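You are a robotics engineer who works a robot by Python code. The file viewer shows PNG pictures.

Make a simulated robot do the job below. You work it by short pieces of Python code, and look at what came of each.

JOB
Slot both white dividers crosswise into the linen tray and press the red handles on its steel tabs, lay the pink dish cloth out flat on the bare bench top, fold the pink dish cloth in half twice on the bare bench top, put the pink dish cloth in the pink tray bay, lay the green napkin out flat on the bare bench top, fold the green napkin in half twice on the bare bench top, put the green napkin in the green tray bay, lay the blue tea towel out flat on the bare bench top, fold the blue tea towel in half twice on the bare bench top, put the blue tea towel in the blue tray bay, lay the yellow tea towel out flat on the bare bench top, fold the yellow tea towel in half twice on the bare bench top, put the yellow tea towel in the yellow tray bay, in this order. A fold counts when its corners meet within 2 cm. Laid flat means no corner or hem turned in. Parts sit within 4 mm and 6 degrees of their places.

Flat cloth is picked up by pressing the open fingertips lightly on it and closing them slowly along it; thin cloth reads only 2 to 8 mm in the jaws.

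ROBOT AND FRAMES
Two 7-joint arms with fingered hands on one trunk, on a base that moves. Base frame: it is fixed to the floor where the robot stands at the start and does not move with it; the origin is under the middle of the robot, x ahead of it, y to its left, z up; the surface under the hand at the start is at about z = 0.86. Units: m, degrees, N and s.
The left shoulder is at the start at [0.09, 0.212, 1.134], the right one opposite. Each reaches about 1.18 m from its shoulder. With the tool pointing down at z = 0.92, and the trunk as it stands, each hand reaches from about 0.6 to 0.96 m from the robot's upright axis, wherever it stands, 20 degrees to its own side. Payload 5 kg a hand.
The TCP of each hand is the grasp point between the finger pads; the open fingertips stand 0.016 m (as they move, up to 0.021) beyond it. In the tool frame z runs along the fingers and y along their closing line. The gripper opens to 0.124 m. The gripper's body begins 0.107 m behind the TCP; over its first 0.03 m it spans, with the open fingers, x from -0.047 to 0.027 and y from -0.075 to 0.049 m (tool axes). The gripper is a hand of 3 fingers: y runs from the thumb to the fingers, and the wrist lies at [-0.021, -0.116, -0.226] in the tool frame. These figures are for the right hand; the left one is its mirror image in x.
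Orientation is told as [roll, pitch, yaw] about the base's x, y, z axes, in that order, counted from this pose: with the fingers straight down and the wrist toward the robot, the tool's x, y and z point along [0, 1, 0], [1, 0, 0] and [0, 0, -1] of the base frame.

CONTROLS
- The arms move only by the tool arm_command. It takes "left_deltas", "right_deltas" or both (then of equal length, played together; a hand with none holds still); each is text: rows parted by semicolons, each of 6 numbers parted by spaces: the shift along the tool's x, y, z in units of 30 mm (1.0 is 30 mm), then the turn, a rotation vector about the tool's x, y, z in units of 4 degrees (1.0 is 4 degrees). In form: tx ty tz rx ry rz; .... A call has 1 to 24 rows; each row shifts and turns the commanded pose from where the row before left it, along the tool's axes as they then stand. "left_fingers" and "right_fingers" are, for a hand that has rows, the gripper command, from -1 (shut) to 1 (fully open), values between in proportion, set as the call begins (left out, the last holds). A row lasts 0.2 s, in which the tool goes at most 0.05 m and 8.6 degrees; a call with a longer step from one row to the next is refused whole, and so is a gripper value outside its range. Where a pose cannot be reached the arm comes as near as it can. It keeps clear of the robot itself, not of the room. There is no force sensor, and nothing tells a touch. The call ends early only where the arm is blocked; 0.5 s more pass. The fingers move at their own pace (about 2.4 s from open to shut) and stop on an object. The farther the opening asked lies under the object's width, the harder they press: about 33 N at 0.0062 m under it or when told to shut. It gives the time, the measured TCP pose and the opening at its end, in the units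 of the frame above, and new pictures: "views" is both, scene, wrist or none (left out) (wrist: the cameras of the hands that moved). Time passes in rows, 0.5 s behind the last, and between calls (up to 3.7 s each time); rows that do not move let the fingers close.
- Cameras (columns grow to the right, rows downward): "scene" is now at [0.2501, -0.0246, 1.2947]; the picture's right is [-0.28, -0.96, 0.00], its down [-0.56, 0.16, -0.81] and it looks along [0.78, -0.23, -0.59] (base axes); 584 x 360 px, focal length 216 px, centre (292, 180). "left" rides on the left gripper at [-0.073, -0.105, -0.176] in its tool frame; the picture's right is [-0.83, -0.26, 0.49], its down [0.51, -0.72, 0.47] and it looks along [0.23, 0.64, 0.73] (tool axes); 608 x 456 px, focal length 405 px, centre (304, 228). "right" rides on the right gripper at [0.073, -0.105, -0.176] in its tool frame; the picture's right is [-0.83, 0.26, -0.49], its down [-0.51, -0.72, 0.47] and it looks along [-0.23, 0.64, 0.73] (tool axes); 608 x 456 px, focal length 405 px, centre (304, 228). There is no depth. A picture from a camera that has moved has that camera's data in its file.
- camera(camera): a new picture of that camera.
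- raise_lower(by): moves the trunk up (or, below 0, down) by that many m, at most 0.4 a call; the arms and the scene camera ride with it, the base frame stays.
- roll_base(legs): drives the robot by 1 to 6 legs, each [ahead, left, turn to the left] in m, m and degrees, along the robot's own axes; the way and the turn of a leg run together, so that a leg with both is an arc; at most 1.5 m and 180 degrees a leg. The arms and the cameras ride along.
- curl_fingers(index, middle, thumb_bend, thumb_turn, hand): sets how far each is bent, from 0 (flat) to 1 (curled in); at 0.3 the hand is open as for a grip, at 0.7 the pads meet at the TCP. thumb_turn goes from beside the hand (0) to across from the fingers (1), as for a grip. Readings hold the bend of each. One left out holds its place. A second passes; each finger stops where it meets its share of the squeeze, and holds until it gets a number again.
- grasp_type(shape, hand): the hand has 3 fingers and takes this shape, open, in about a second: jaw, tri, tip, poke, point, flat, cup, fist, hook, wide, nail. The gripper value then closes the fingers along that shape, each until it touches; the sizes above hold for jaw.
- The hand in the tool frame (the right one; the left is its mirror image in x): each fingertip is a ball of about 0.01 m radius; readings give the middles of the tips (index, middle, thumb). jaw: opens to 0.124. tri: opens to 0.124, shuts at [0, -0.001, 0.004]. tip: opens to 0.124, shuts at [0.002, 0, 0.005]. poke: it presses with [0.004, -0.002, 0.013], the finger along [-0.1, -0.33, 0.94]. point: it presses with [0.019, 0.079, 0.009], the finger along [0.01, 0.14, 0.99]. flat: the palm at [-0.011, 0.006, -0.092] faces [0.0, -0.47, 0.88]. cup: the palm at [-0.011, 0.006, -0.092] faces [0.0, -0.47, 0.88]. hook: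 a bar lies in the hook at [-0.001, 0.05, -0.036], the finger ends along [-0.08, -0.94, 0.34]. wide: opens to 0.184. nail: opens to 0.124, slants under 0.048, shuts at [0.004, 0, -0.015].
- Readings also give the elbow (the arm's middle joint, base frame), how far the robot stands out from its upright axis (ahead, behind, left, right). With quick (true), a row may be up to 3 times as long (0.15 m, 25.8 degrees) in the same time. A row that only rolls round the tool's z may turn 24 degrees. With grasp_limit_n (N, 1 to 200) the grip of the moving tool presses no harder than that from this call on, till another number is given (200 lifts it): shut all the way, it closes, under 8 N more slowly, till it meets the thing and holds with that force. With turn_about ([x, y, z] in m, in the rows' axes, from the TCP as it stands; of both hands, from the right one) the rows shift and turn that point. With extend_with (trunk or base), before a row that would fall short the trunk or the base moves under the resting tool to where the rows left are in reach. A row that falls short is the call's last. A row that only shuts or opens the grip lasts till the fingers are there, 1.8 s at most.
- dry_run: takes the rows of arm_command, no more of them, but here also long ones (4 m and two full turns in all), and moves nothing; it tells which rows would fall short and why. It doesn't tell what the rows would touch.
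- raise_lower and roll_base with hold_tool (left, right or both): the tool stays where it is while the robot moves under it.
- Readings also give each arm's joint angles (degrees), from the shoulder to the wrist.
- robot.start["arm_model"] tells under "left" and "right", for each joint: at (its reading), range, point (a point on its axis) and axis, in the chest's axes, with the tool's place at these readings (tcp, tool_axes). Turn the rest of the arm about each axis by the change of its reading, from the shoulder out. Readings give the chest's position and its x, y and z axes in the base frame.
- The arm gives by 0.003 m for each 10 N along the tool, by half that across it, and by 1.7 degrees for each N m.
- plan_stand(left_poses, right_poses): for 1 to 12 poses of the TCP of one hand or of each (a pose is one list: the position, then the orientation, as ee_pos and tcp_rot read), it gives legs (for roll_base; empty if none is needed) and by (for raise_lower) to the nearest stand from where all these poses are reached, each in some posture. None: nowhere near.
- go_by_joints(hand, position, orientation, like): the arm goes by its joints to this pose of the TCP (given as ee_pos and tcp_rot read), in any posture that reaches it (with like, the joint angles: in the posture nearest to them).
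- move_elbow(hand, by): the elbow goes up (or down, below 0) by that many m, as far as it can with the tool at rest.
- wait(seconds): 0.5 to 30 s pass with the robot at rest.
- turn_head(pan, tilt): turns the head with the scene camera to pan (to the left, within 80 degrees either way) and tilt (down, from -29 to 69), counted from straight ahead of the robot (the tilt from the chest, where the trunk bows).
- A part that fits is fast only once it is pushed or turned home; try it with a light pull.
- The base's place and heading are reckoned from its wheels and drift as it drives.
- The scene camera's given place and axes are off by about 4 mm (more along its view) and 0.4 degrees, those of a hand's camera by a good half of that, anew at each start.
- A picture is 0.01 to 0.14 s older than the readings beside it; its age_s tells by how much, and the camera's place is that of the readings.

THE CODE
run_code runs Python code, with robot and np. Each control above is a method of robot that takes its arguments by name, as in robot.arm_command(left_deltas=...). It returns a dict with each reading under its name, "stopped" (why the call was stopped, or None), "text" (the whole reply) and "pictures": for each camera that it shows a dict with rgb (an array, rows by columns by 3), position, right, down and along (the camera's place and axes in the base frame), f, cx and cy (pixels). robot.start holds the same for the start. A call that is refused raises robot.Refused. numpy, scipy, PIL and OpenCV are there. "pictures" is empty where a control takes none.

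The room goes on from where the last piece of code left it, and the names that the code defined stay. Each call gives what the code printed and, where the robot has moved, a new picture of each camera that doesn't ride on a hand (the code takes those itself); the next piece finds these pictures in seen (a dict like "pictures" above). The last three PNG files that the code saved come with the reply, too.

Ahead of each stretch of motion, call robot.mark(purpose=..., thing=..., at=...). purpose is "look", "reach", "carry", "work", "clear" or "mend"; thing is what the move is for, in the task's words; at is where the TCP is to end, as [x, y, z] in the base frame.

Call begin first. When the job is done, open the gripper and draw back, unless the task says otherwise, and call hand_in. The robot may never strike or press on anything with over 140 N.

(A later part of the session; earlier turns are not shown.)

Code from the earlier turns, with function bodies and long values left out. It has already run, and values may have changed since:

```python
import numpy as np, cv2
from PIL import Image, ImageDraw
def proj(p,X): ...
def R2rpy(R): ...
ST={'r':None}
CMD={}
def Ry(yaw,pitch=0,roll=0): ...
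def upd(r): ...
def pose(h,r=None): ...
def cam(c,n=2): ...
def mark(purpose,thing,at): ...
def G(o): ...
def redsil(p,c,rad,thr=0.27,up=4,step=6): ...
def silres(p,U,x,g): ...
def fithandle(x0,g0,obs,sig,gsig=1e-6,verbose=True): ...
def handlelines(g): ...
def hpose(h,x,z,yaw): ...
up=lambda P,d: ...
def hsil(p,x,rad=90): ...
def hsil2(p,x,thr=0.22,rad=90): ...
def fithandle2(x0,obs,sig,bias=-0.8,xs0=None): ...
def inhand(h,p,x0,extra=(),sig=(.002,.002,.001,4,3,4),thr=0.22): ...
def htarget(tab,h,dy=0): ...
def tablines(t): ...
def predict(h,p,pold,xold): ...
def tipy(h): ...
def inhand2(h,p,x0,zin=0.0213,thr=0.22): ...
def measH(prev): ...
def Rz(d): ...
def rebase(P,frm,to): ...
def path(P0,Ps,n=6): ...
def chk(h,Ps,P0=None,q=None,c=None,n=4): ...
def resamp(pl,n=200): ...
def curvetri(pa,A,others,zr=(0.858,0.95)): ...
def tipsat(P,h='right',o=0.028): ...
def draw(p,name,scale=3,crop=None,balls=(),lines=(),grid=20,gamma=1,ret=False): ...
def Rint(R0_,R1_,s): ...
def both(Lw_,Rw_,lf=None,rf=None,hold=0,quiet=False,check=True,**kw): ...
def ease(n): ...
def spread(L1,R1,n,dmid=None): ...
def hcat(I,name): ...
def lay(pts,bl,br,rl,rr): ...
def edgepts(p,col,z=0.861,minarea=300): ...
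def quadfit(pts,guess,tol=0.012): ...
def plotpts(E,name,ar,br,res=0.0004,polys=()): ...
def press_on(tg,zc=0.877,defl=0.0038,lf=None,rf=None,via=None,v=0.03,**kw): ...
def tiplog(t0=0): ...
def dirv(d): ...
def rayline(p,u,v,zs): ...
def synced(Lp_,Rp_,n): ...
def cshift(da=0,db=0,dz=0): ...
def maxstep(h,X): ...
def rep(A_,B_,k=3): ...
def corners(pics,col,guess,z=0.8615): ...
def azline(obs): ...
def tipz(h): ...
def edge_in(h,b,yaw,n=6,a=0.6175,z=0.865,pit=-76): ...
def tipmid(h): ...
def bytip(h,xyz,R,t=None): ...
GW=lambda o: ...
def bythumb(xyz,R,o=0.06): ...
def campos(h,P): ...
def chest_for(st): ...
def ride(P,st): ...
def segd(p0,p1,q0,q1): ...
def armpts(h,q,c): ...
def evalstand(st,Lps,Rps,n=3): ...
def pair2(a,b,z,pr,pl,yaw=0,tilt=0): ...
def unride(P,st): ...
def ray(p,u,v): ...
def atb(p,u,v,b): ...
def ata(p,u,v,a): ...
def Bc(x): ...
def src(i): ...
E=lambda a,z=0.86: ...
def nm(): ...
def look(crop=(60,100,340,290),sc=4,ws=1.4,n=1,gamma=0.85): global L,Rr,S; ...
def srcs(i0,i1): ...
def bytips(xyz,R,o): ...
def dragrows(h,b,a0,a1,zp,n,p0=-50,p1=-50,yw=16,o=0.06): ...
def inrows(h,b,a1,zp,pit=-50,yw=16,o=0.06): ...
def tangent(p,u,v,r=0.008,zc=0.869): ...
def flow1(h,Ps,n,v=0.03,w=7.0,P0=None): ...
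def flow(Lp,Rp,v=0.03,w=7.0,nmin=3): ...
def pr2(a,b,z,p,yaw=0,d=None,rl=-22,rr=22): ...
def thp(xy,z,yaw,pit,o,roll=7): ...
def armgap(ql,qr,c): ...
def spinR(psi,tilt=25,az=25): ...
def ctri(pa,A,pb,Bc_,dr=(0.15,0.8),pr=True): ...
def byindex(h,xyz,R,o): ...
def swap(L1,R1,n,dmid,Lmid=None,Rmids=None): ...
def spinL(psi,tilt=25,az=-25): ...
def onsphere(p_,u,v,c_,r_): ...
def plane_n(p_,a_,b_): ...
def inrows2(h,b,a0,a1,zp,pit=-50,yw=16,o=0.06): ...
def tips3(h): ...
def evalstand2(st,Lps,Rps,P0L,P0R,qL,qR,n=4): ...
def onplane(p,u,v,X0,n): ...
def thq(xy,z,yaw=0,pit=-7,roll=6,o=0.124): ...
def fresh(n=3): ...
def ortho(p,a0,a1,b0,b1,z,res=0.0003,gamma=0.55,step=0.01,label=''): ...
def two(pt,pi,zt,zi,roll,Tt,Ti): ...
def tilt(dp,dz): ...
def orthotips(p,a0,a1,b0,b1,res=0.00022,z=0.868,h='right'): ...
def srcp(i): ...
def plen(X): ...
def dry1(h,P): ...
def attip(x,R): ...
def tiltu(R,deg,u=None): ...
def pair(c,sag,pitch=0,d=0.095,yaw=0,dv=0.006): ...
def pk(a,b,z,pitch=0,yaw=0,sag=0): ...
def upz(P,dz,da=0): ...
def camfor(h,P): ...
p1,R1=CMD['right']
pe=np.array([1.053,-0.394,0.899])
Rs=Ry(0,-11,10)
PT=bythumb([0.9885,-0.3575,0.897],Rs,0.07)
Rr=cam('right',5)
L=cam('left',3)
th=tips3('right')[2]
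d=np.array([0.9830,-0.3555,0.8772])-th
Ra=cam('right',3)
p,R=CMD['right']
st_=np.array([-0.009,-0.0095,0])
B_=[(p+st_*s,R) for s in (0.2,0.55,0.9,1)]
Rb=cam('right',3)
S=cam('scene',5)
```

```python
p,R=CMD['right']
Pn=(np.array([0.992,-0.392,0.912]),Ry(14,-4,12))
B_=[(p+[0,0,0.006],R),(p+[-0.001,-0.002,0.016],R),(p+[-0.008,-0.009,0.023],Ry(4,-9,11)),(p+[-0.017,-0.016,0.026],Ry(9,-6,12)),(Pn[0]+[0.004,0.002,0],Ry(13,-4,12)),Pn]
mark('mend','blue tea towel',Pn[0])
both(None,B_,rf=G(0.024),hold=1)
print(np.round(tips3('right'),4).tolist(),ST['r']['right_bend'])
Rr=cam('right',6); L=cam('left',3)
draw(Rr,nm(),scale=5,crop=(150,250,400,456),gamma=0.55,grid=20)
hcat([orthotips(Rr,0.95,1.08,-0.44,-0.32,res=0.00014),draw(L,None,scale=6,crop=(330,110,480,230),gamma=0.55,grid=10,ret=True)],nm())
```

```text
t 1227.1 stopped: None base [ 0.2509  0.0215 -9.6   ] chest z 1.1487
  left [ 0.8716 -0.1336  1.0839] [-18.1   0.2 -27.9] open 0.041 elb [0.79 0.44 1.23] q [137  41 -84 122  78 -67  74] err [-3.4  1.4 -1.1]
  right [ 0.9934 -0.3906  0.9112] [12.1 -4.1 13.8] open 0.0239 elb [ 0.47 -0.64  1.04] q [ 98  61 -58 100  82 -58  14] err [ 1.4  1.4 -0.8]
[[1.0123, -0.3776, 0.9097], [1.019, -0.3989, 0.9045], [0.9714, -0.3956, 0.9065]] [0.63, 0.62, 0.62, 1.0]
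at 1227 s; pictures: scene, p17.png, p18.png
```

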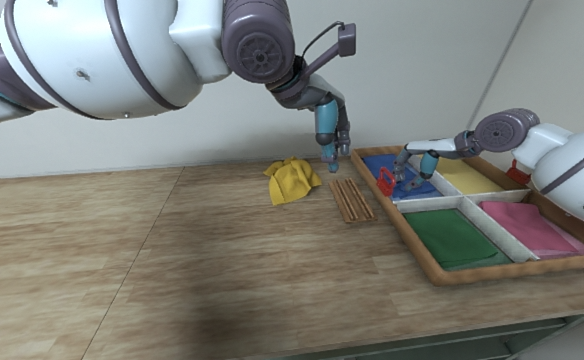

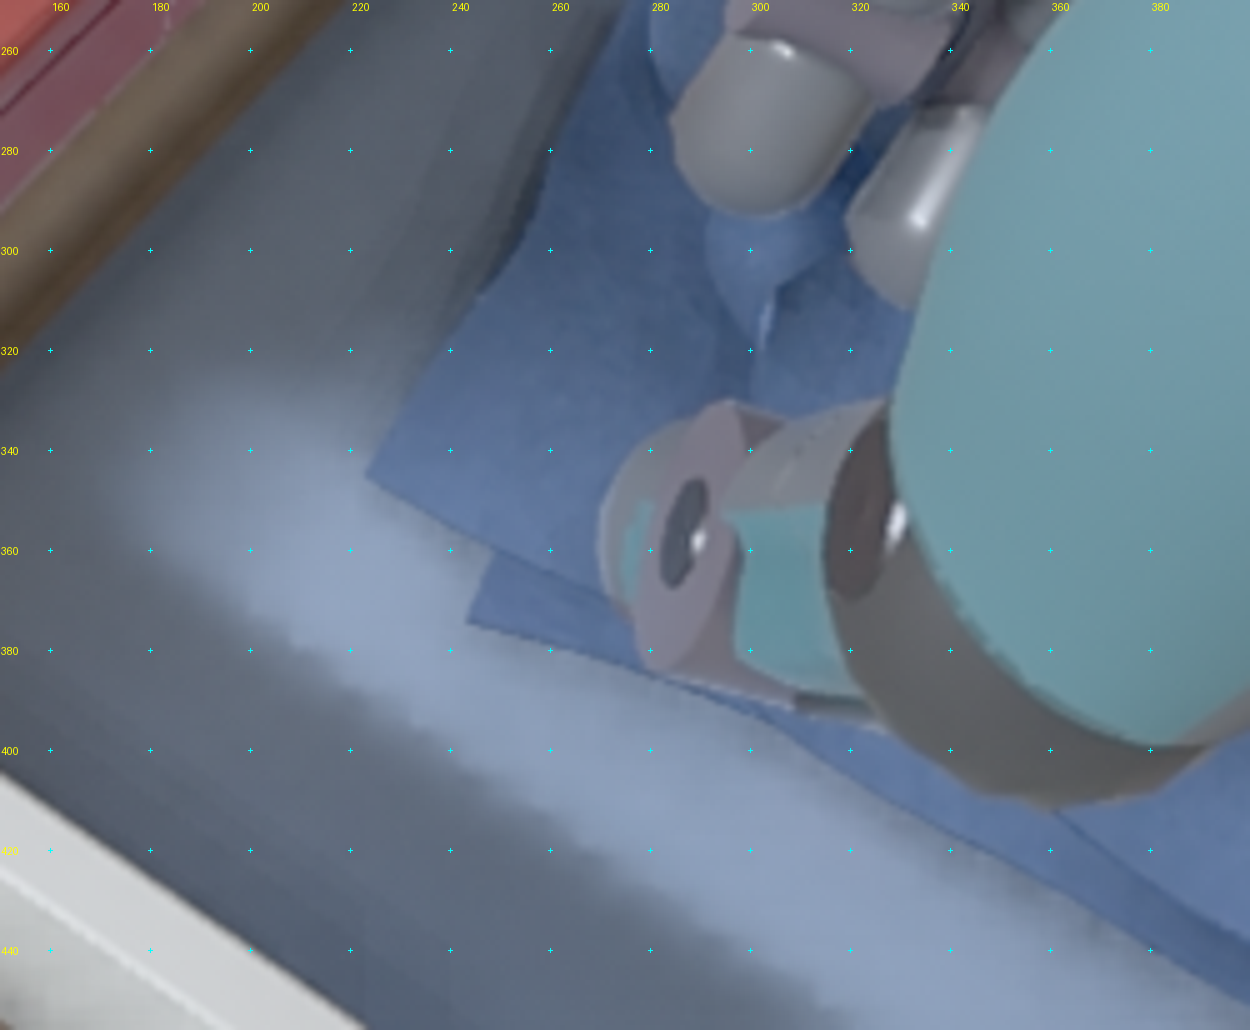

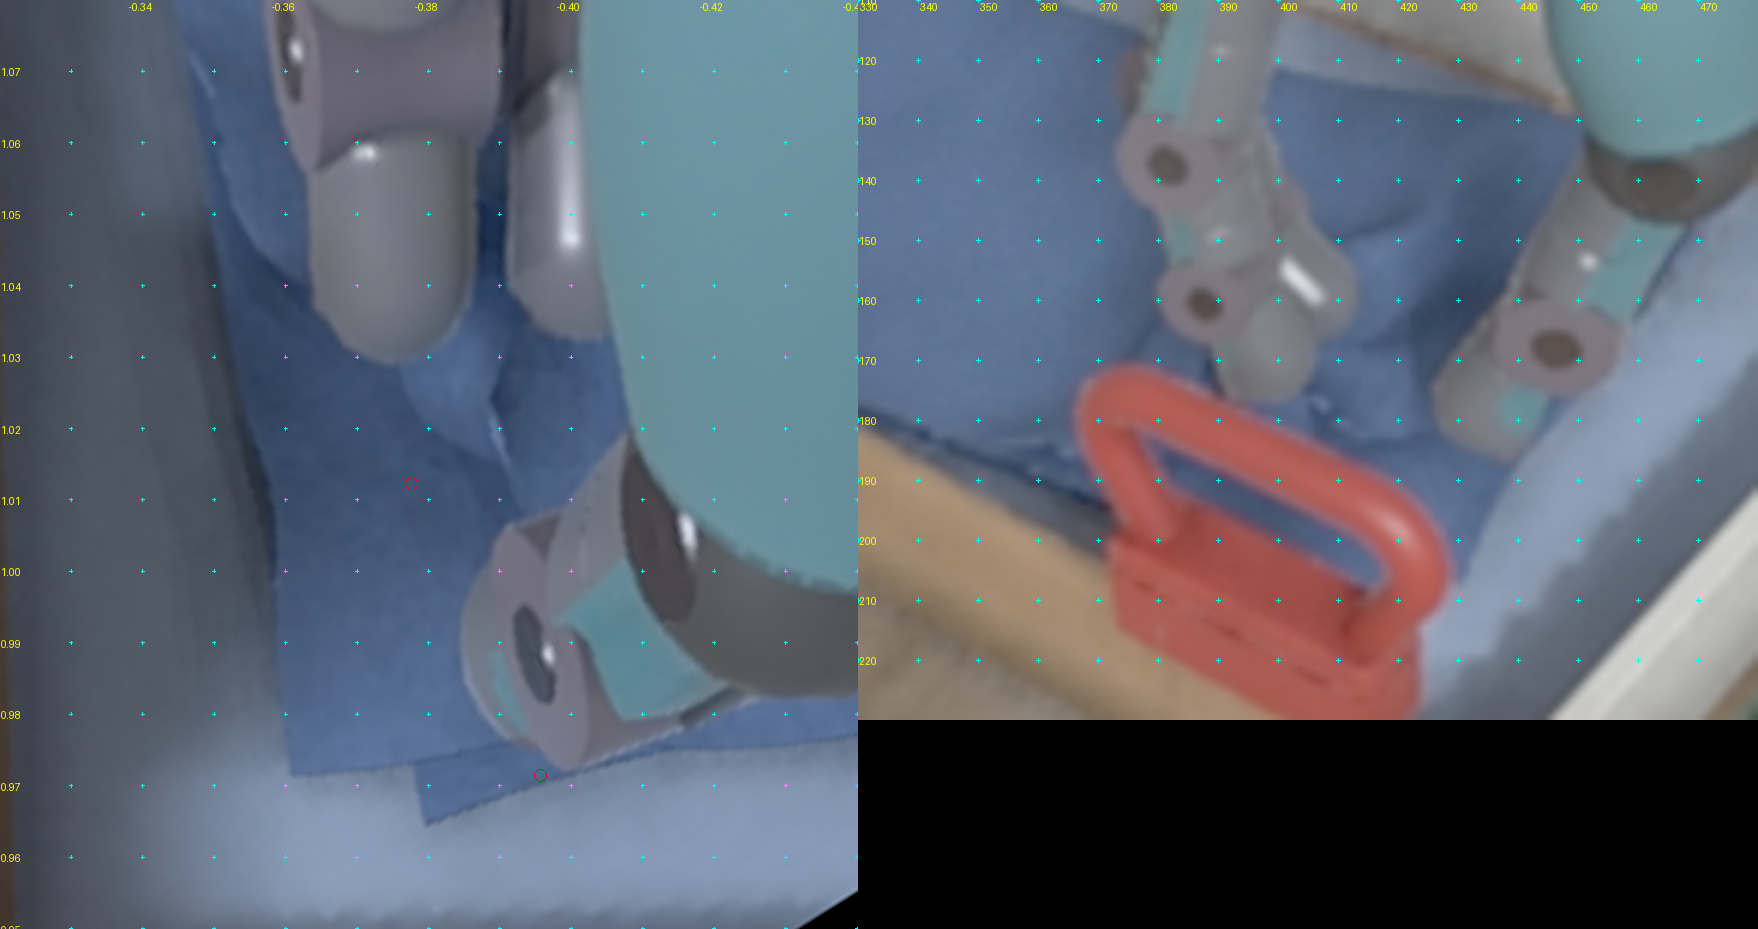

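```python
r=upd(robot.curl_fingers(middle=0.78,hand='right')); F=np.array(r['right_fingertips']); Ti,Tt=F[0],F[2]; D=np.linalg.norm(Ti-Tt); print(F,D)
pt=np.array([0.9645,-0.3812]); ang=np.radians(27.5); pi_=pt+D*np.array([np.cos(ang),np.sin(ang)]); print(pi_)
P=two(pt,pi_,0.8765,0.8778,10,Tt,Ti); off=pose('right')[0]-CMD['right'][0]; off[2]=0; P=(P[0]-off,P[1]); print(np.round(P[0],4),np.round(R2rpy(P[1]),1))
mark('mend','blue tea towel',P[0])
B_=[(P[0]+[0.002,-0.004,0.024],Rint(CMD['right'][1],P[1],0.5)),(P[0]+[0,0,0.013],P[1]),(P[0]+[0,0,0.008],P[1])]
both(None,B_,quiet=True); T=tips3('right'); print(np.round(T,4).tolist())
d=np.r_[pt-T[2][:2],0]; print(d); P=(P[0]+d,P[1])
both(None,[(P[0]+[0,0,0.003],P[1]),P,P],quiet=True); T=tips3('right'); print(np.round(T,4).tolist(),np.round((pose('right')[0]-CMD['right'][0])*1000,1),ST['r']['right_bend'])
Ra=cam('right',4); S=cam('scene',5)
hcat([draw(Ra,None,scale=5,crop=(200,250,380,420),gamma=0.55,grid=20,ret=True),draw(S,None,scale=14,crop=(372,155,435,210),gamma=0.55,grid=5,ret=True)],nm())
```

```text
[[ 0.0092  0.0228  0.0044]
 [-0.015  -0.0015 -0.0087]
 [ 0.     -0.0229  0.0033]] 0.04662981878583704
[ 1.0059 -0.3597]
[ 0.9851 -0.3769  0.8801] [10.  -1.  16.1]
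[[1.0071, -0.3599, 0.8841], [0.9839, -0.3936, 0.8967], [0.9656, -0.3812, 0.8827]]
[-0.0011  0.      0.    ]
[[1.004, -0.3605, 0.88], [0.9808, -0.3943, 0.8927], [0.9634, -0.3818, 0.8791]] [0.6 0.7 2.2] [0.62, 0.78, 0.62, 1.0]
at 1230 s; pictures: scene, p19.png
```

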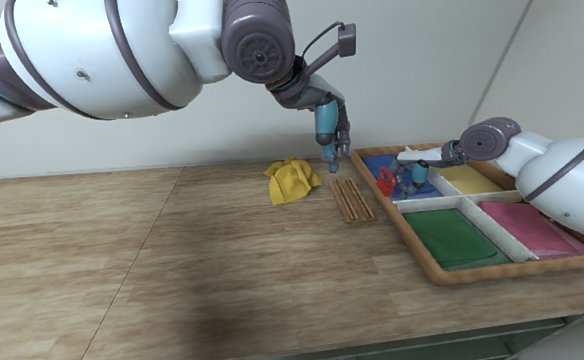

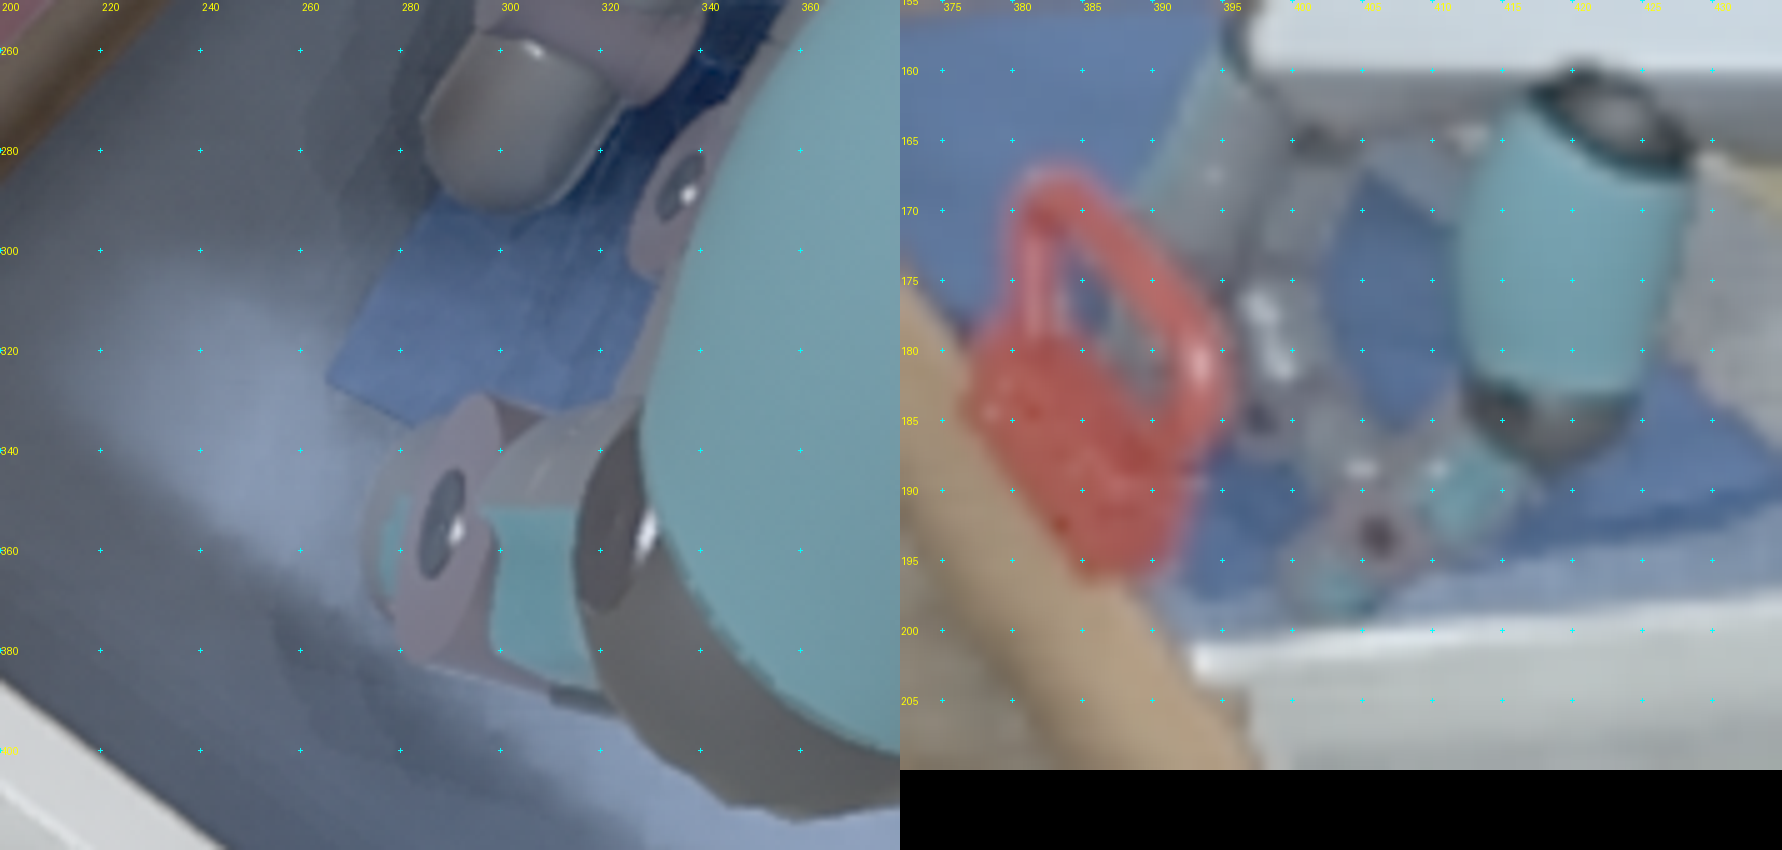

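```python
p,R=CMD['right']; e=R2rpy(R); ip=p+R@Ti
def about_i(dyaw,dp,sh=(0,0,0)):
    R2=Ry(e[2]+dyaw,e[1]+dp,e[0]); return (ip+np.array(sh)-R2@Ti,R2)
B_=[about_i(0,-1.2),about_i(0,-2.2),about_i(-2,-2.2),about_i(-7,-2.2,(0.0005,0,0)),about_i(-13,-2.2,(0.001,0,0)),about_i(-18,-2.2,(0.0015,0,0)),about_i(-20,-2.2,(0.002,0,0))]
both(None,B_,quiet=True); T=tips3('right'); print(np.round(T,4).tolist(),np.round((pose('right')[0]-CMD['right'][0])*1000,1),ST['r']['right_bend'])
Ra=cam('right',4); S=cam('scene',5)
hcat([draw(Ra,None,scale=5,crop=(200,250,380,420),gamma=0.55,grid=20,ret=True),draw(S,None,scale=14,crop=(372,155,435,210),gamma=0.55,grid=5,ret=True)],nm())
hcat([orthotips(Ra,0.94,1.05,-0.42,-0.32,res=0.00014)],nm())
```

```text
[[1.0065, -0.3609, 0.8815], [0.973, -0.3849, 0.8932], [0.9621, -0.3693, 0.879]] [1.3 0.2 3.8] [0.62, 0.78, 0.62, 1.0]
at 1232 s; pictures: scene, p20.png, p21.png
```

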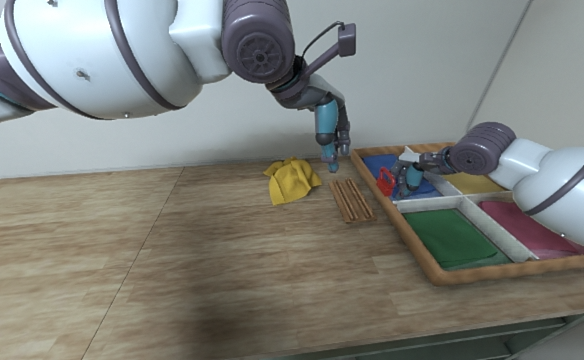

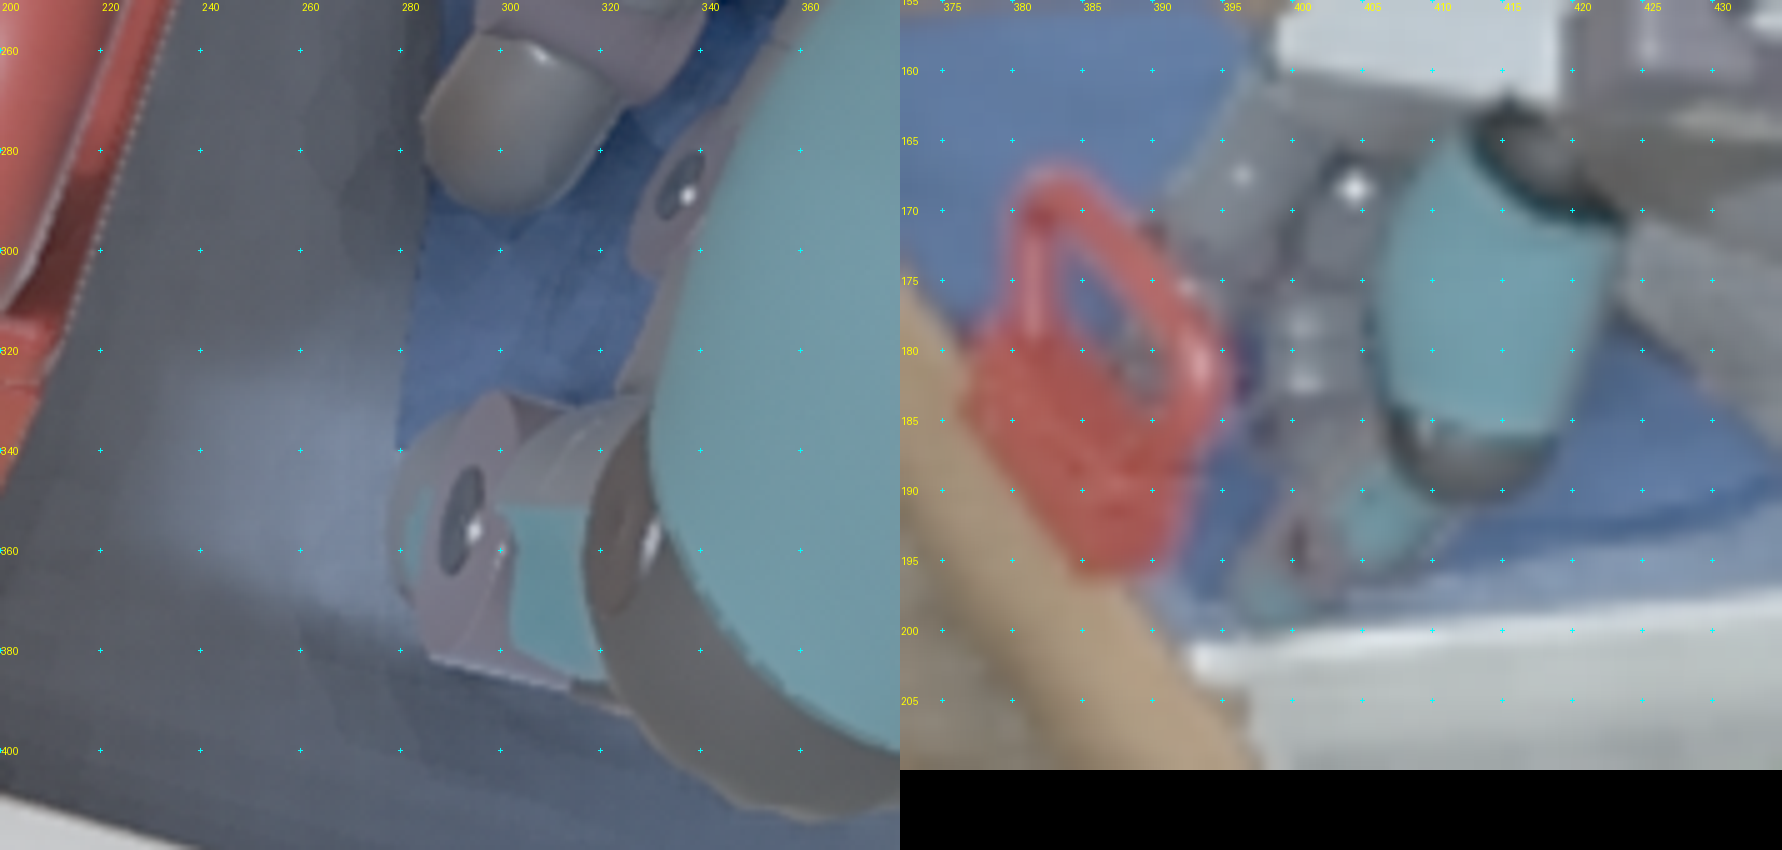

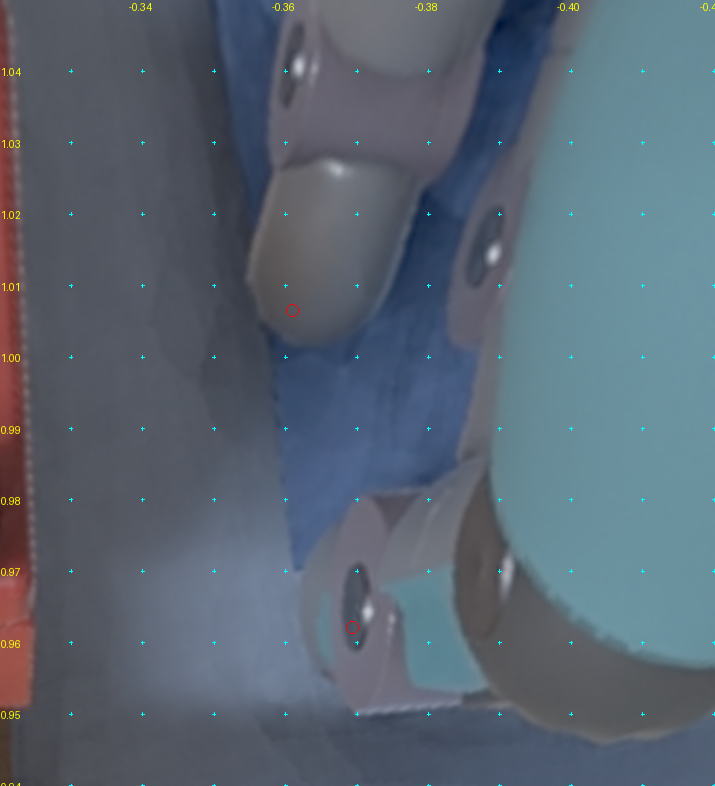

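```python
p,R=CMD['right']; e=R2rpy(R)
Pn=(np.array([0.993,-0.396,0.922]),Ry(-4,-5,10))
B_=[(p+[0,0,0.006],R),(p+[0,-0.001,0.016],R),(p+[0.002,-0.009,0.030],Ry(-4,-4,10)),(Pn[0]+[-0.002,0.005,-0.003],Pn[1]),Pn]
mark('mend','blue tea towel',Pn[0])
both(None,B_,hold=1)
Rr=cam('right',6); L=cam('left',3)
draw(Rr,nm(),scale=5,crop=(150,230,400,456),gamma=0.55,grid=20)
hcat([orthotips(Rr,0.95,1.08,-0.44,-0.32,res=0.00014),draw(L,None,scale=6,crop=(330,110,480,230),gamma=0.55,grid=10,ret=True)],nm())
```

```text
t 1233.7 stopped: None base [ 0.2509  0.0215 -9.6   ] chest z 1.1487
  left [ 0.8716 -0.1333  1.084 ] [-18.1   0.2 -27.9] open 0.041 elb [0.79 0.44 1.23] q [137  41 -84 122  78 -67  74] err [-3.4  1.7 -1. ]
  right [ 0.9952 -0.3941  0.9203] [ 9.9 -4.7 -3.9] open 0.0304 elb [ 0.47 -0.64  1.05] q [ 98  62 -59 107  63 -62  41] err [ 2.2  1.9 -1.7]
at 1234 s; pictures: scene, p22.png, p23.png
```

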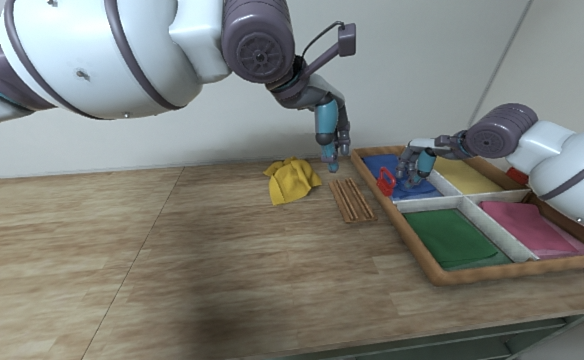

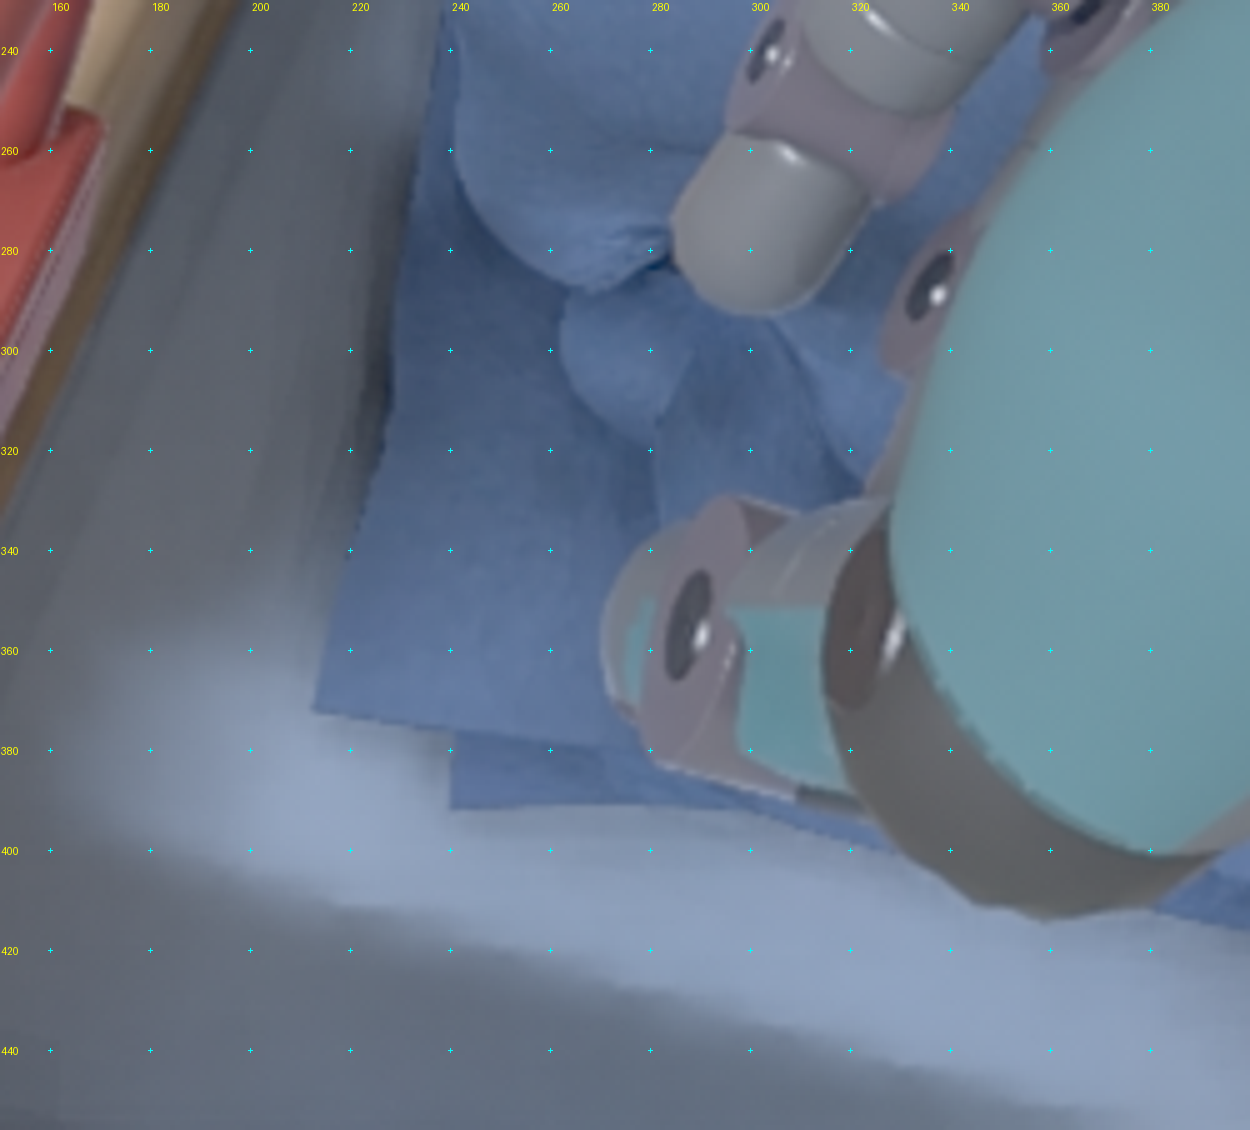

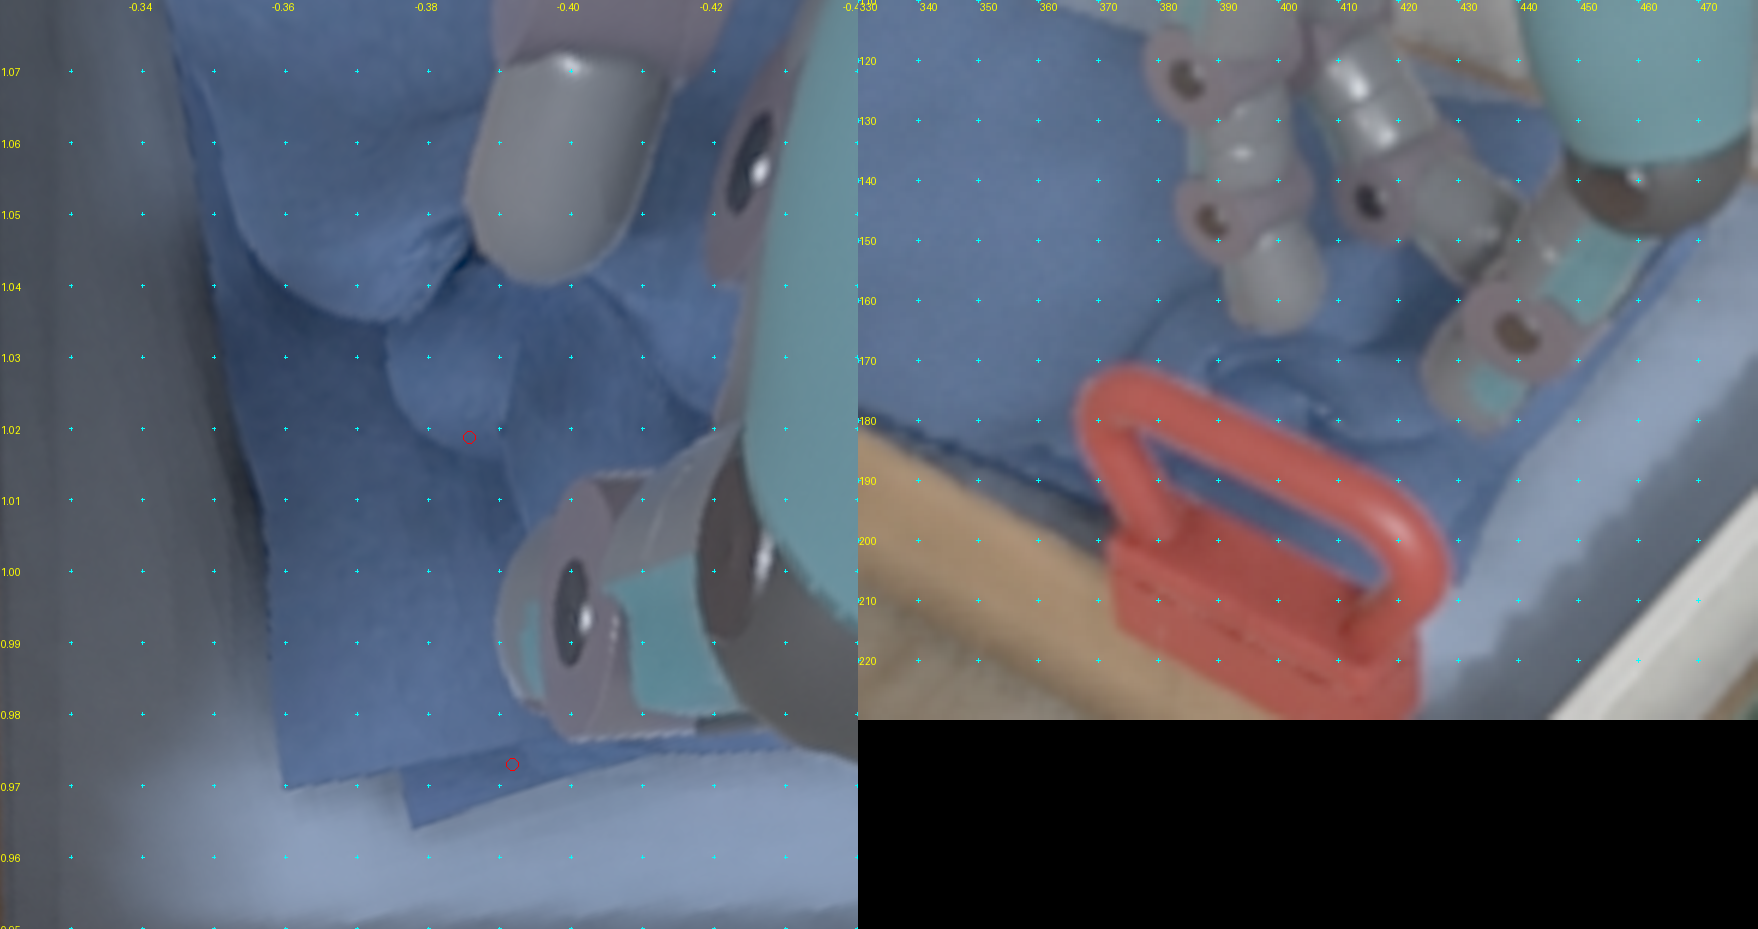

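```python
T=tips3('right')
for i,nme in ((0,'index'),(2,'thumb')):
    d=T[i]-Rr['position']; print(nme,np.round(proj(Rr,T[i]),1),'r px',round(405*0.01/float(d@Rr['along']),1))
I=draw(Rr,None,scale=7,crop=(250,240,350,400),gamma=0.6,grid=10,ret=True); dd=ImageDraw.Draw(I)
for i in (0,2):
    u,v=proj(Rr,T[i]); rr=405*0.01/float((T[i]-Rr['position'])@Rr['along'])
    dd.ellipse([(u-rr-250)*7,(v-rr-240)*7,(u+rr-250)*7,(v+rr-240)*7],outline=(255,0,0))
I2=draw(L,None,scale=10,crop=(375,125,465,195),gamma=0.6,grid=10,ret=True); dd=ImageDraw.Draw(I2)
for i in (0,2):
    u,v=proj(L,T[i]); rr=405*0.01/float((T[i]-L['position'])@L['along'])
    dd.ellipse([(u-rr-375)*10,(v-rr-125)*10,(u+rr-375)*10,(v+rr-125)*10],outline=(255,0,0))
hcat([I,I2],nm())
```

```text
index [303.4 271.3] r px 17.7
thumb [295.7 351.3] r px 20.2
at 1234 s; pictures: p24.png
```

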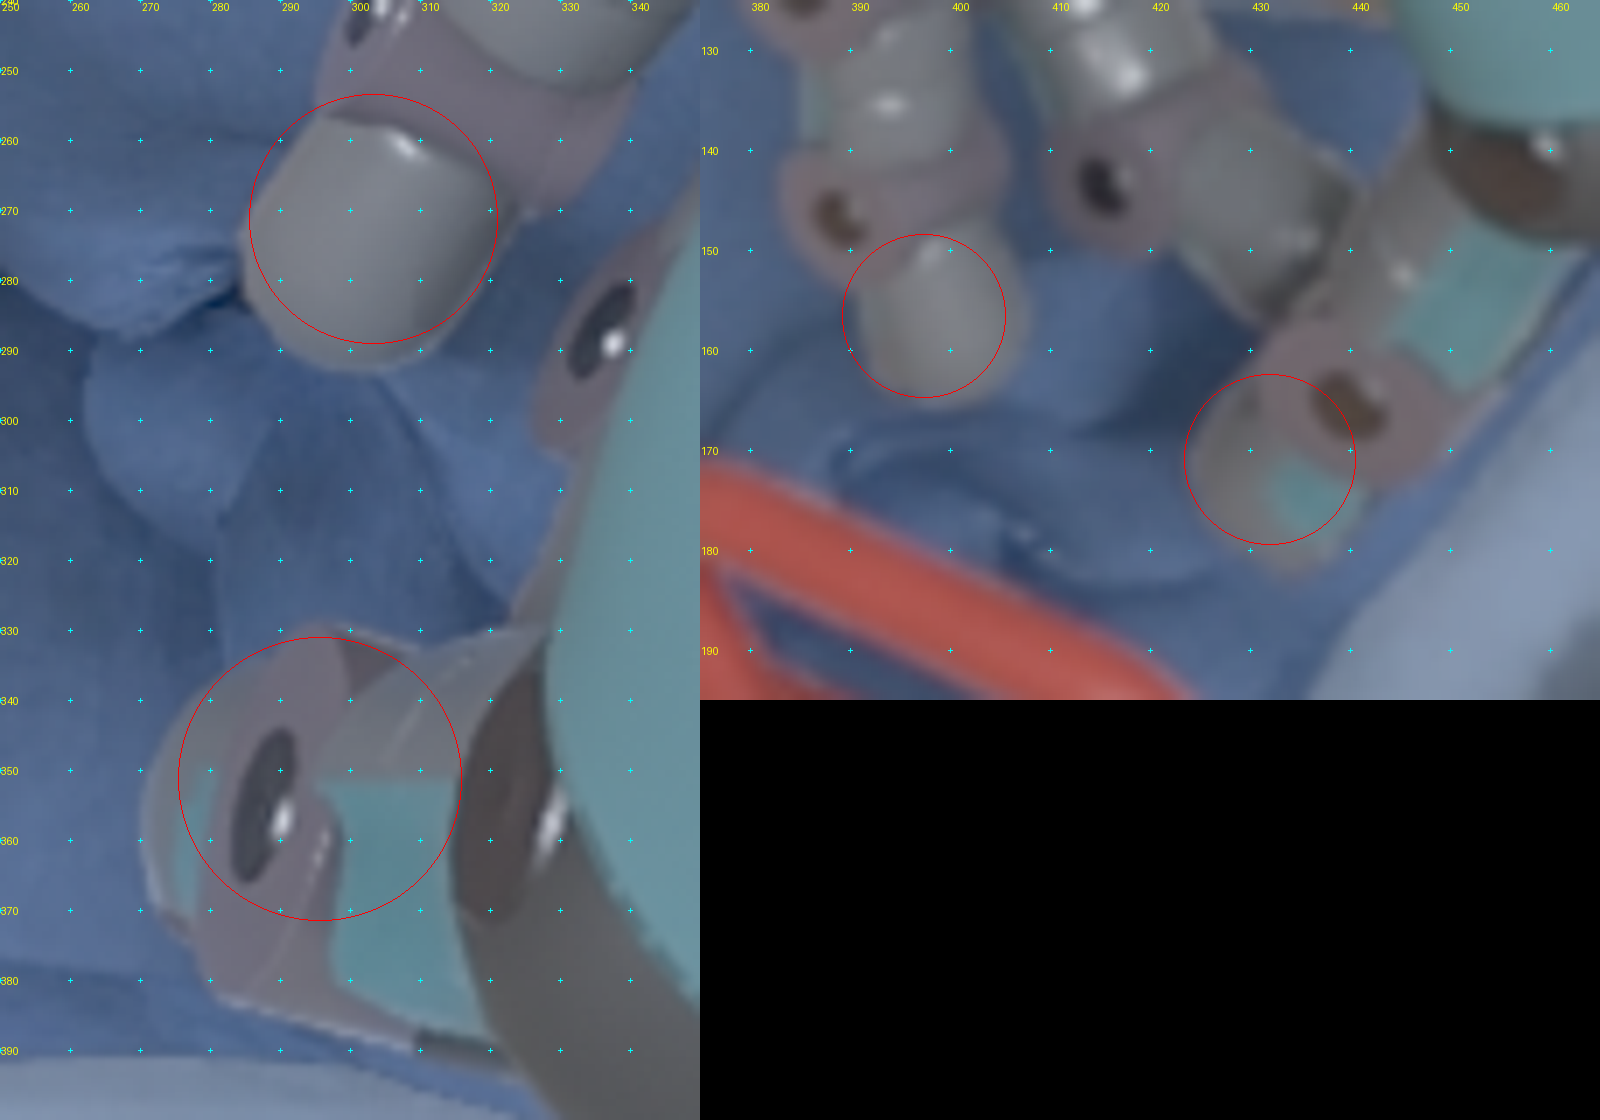

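```python
F=np.array(ST['r']['right_fingertips']); Ti,Tt=F[0],F[2]; D=np.linalg.norm(Ti-Tt)
pt=np.array([0.9692,-0.3832]); ang=np.radians(29.5); pi_=pt+D*np.array([np.cos(ang),np.sin(ang)]); print(pi_,D)
P=two(pt,pi_,0.8775,0.8785,10,Tt,Ti); P=(P[0]-np.array([0.0015,0.0014,0]),P[1]); print(np.round(P[0],4),np.round(R2rpy(P[1]),1))
mark('mend','blue tea towel',P[0])
R0_=CMD['right'][1]
B_=[(P[0]+[0.002,-0.013,0.036],Rint(R0_,P[1],0.3)),(P[0]+[0.001,-0.005,0.026],Rint(R0_,P[1],0.62)),(P[0]+[0,0,0.014],Rint(R0_,P[1],0.9)),(P[0]+[0,0,0.008],P[1])]
both(None,B_,quiet=True); T=tips3('right'); print(np.round(T,4).tolist())
d=np.r_[pt-T[2][:2],0]; print(d); P=(P[0]+d,P[1])
both(None,[(P[0]+[0,0,0.003],P[1]),P,P],quiet=True); T=tips3('right'); print(np.round(T,4).tolist(),np.round((pose('right')[0]-CMD['right'][0])*1000,1))
p,R=CMD['right']; e=R2rpy(R); ip=p+R@Ti
B_=[about_i(-2,-0.5),about_i(-7,-0.5,(0.0005,0,0)),about_i(-13,-0.5,(0.001,0,0)),about_i(-19,-0.5,(0.002,0,0)),about_i(-22,-0.5,(0.0025,0,0))]
both(None,B_,quiet=True); T=tips3('right'); print(np.round(T,4).tolist(),np.round((pose('right')[0]-CMD['right'][0])*1000,1))
Ra=cam('right',3)
p,R=CMD['right']
Pn=(np.array([0.992,-0.412,0.925]),Ry(-6,-6,10))
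B_=[(p+[0,0,0.006],R),(p+[0,-0.001,0.016],R),(p+[0.001,-0.014,0.031],Ry(-5,-4,10)),(Pn[0]+[-0.001,0.010,-0.003],Pn[1]),Pn]
both(None,B_,hold=1,quiet=True)
Rr=cam('right',6); L=cam('left',3)
hcat([draw(Ra,None,scale=4,crop=(220,250,380,420),gamma=0.55,grid=20,ret=True),draw(Rr,None,scale=4,crop=(130,220,380,440),gamma=0.55,grid=20,ret=True)],nm())
hcat([orthotips(Rr,0.95,1.08,-0.44,-0.32,res=0.00014),draw(L,None,scale=6,crop=(330,110,480,230),gamma=0.55,grid=10,ret=True)],nm())
```

```text
[ 1.0095 -0.3604] 0.046285310844802585
[ 0.9894 -0.3783  0.8808] [10.  -1.1 18.3]
[[1.0093, -0.3631, 0.8837], [0.9878, -0.3963, 0.8972], [0.9692, -0.3842, 0.8836]]
[0.    0.001 0.   ]
[[1.0075, -0.3616, 0.8792], [0.986, -0.3948, 0.8926], [0.9674, -0.3826, 0.8791]] [-0.2  0.8  1.6]
[[1.0113, -0.3607, 0.8802], [0.9784, -0.3846, 0.8925], [0.9672, -0.3685, 0.8781]] [1.1 0.3 1.6]
at 1239 s; pictures: scene, p25.png, p26.png
```

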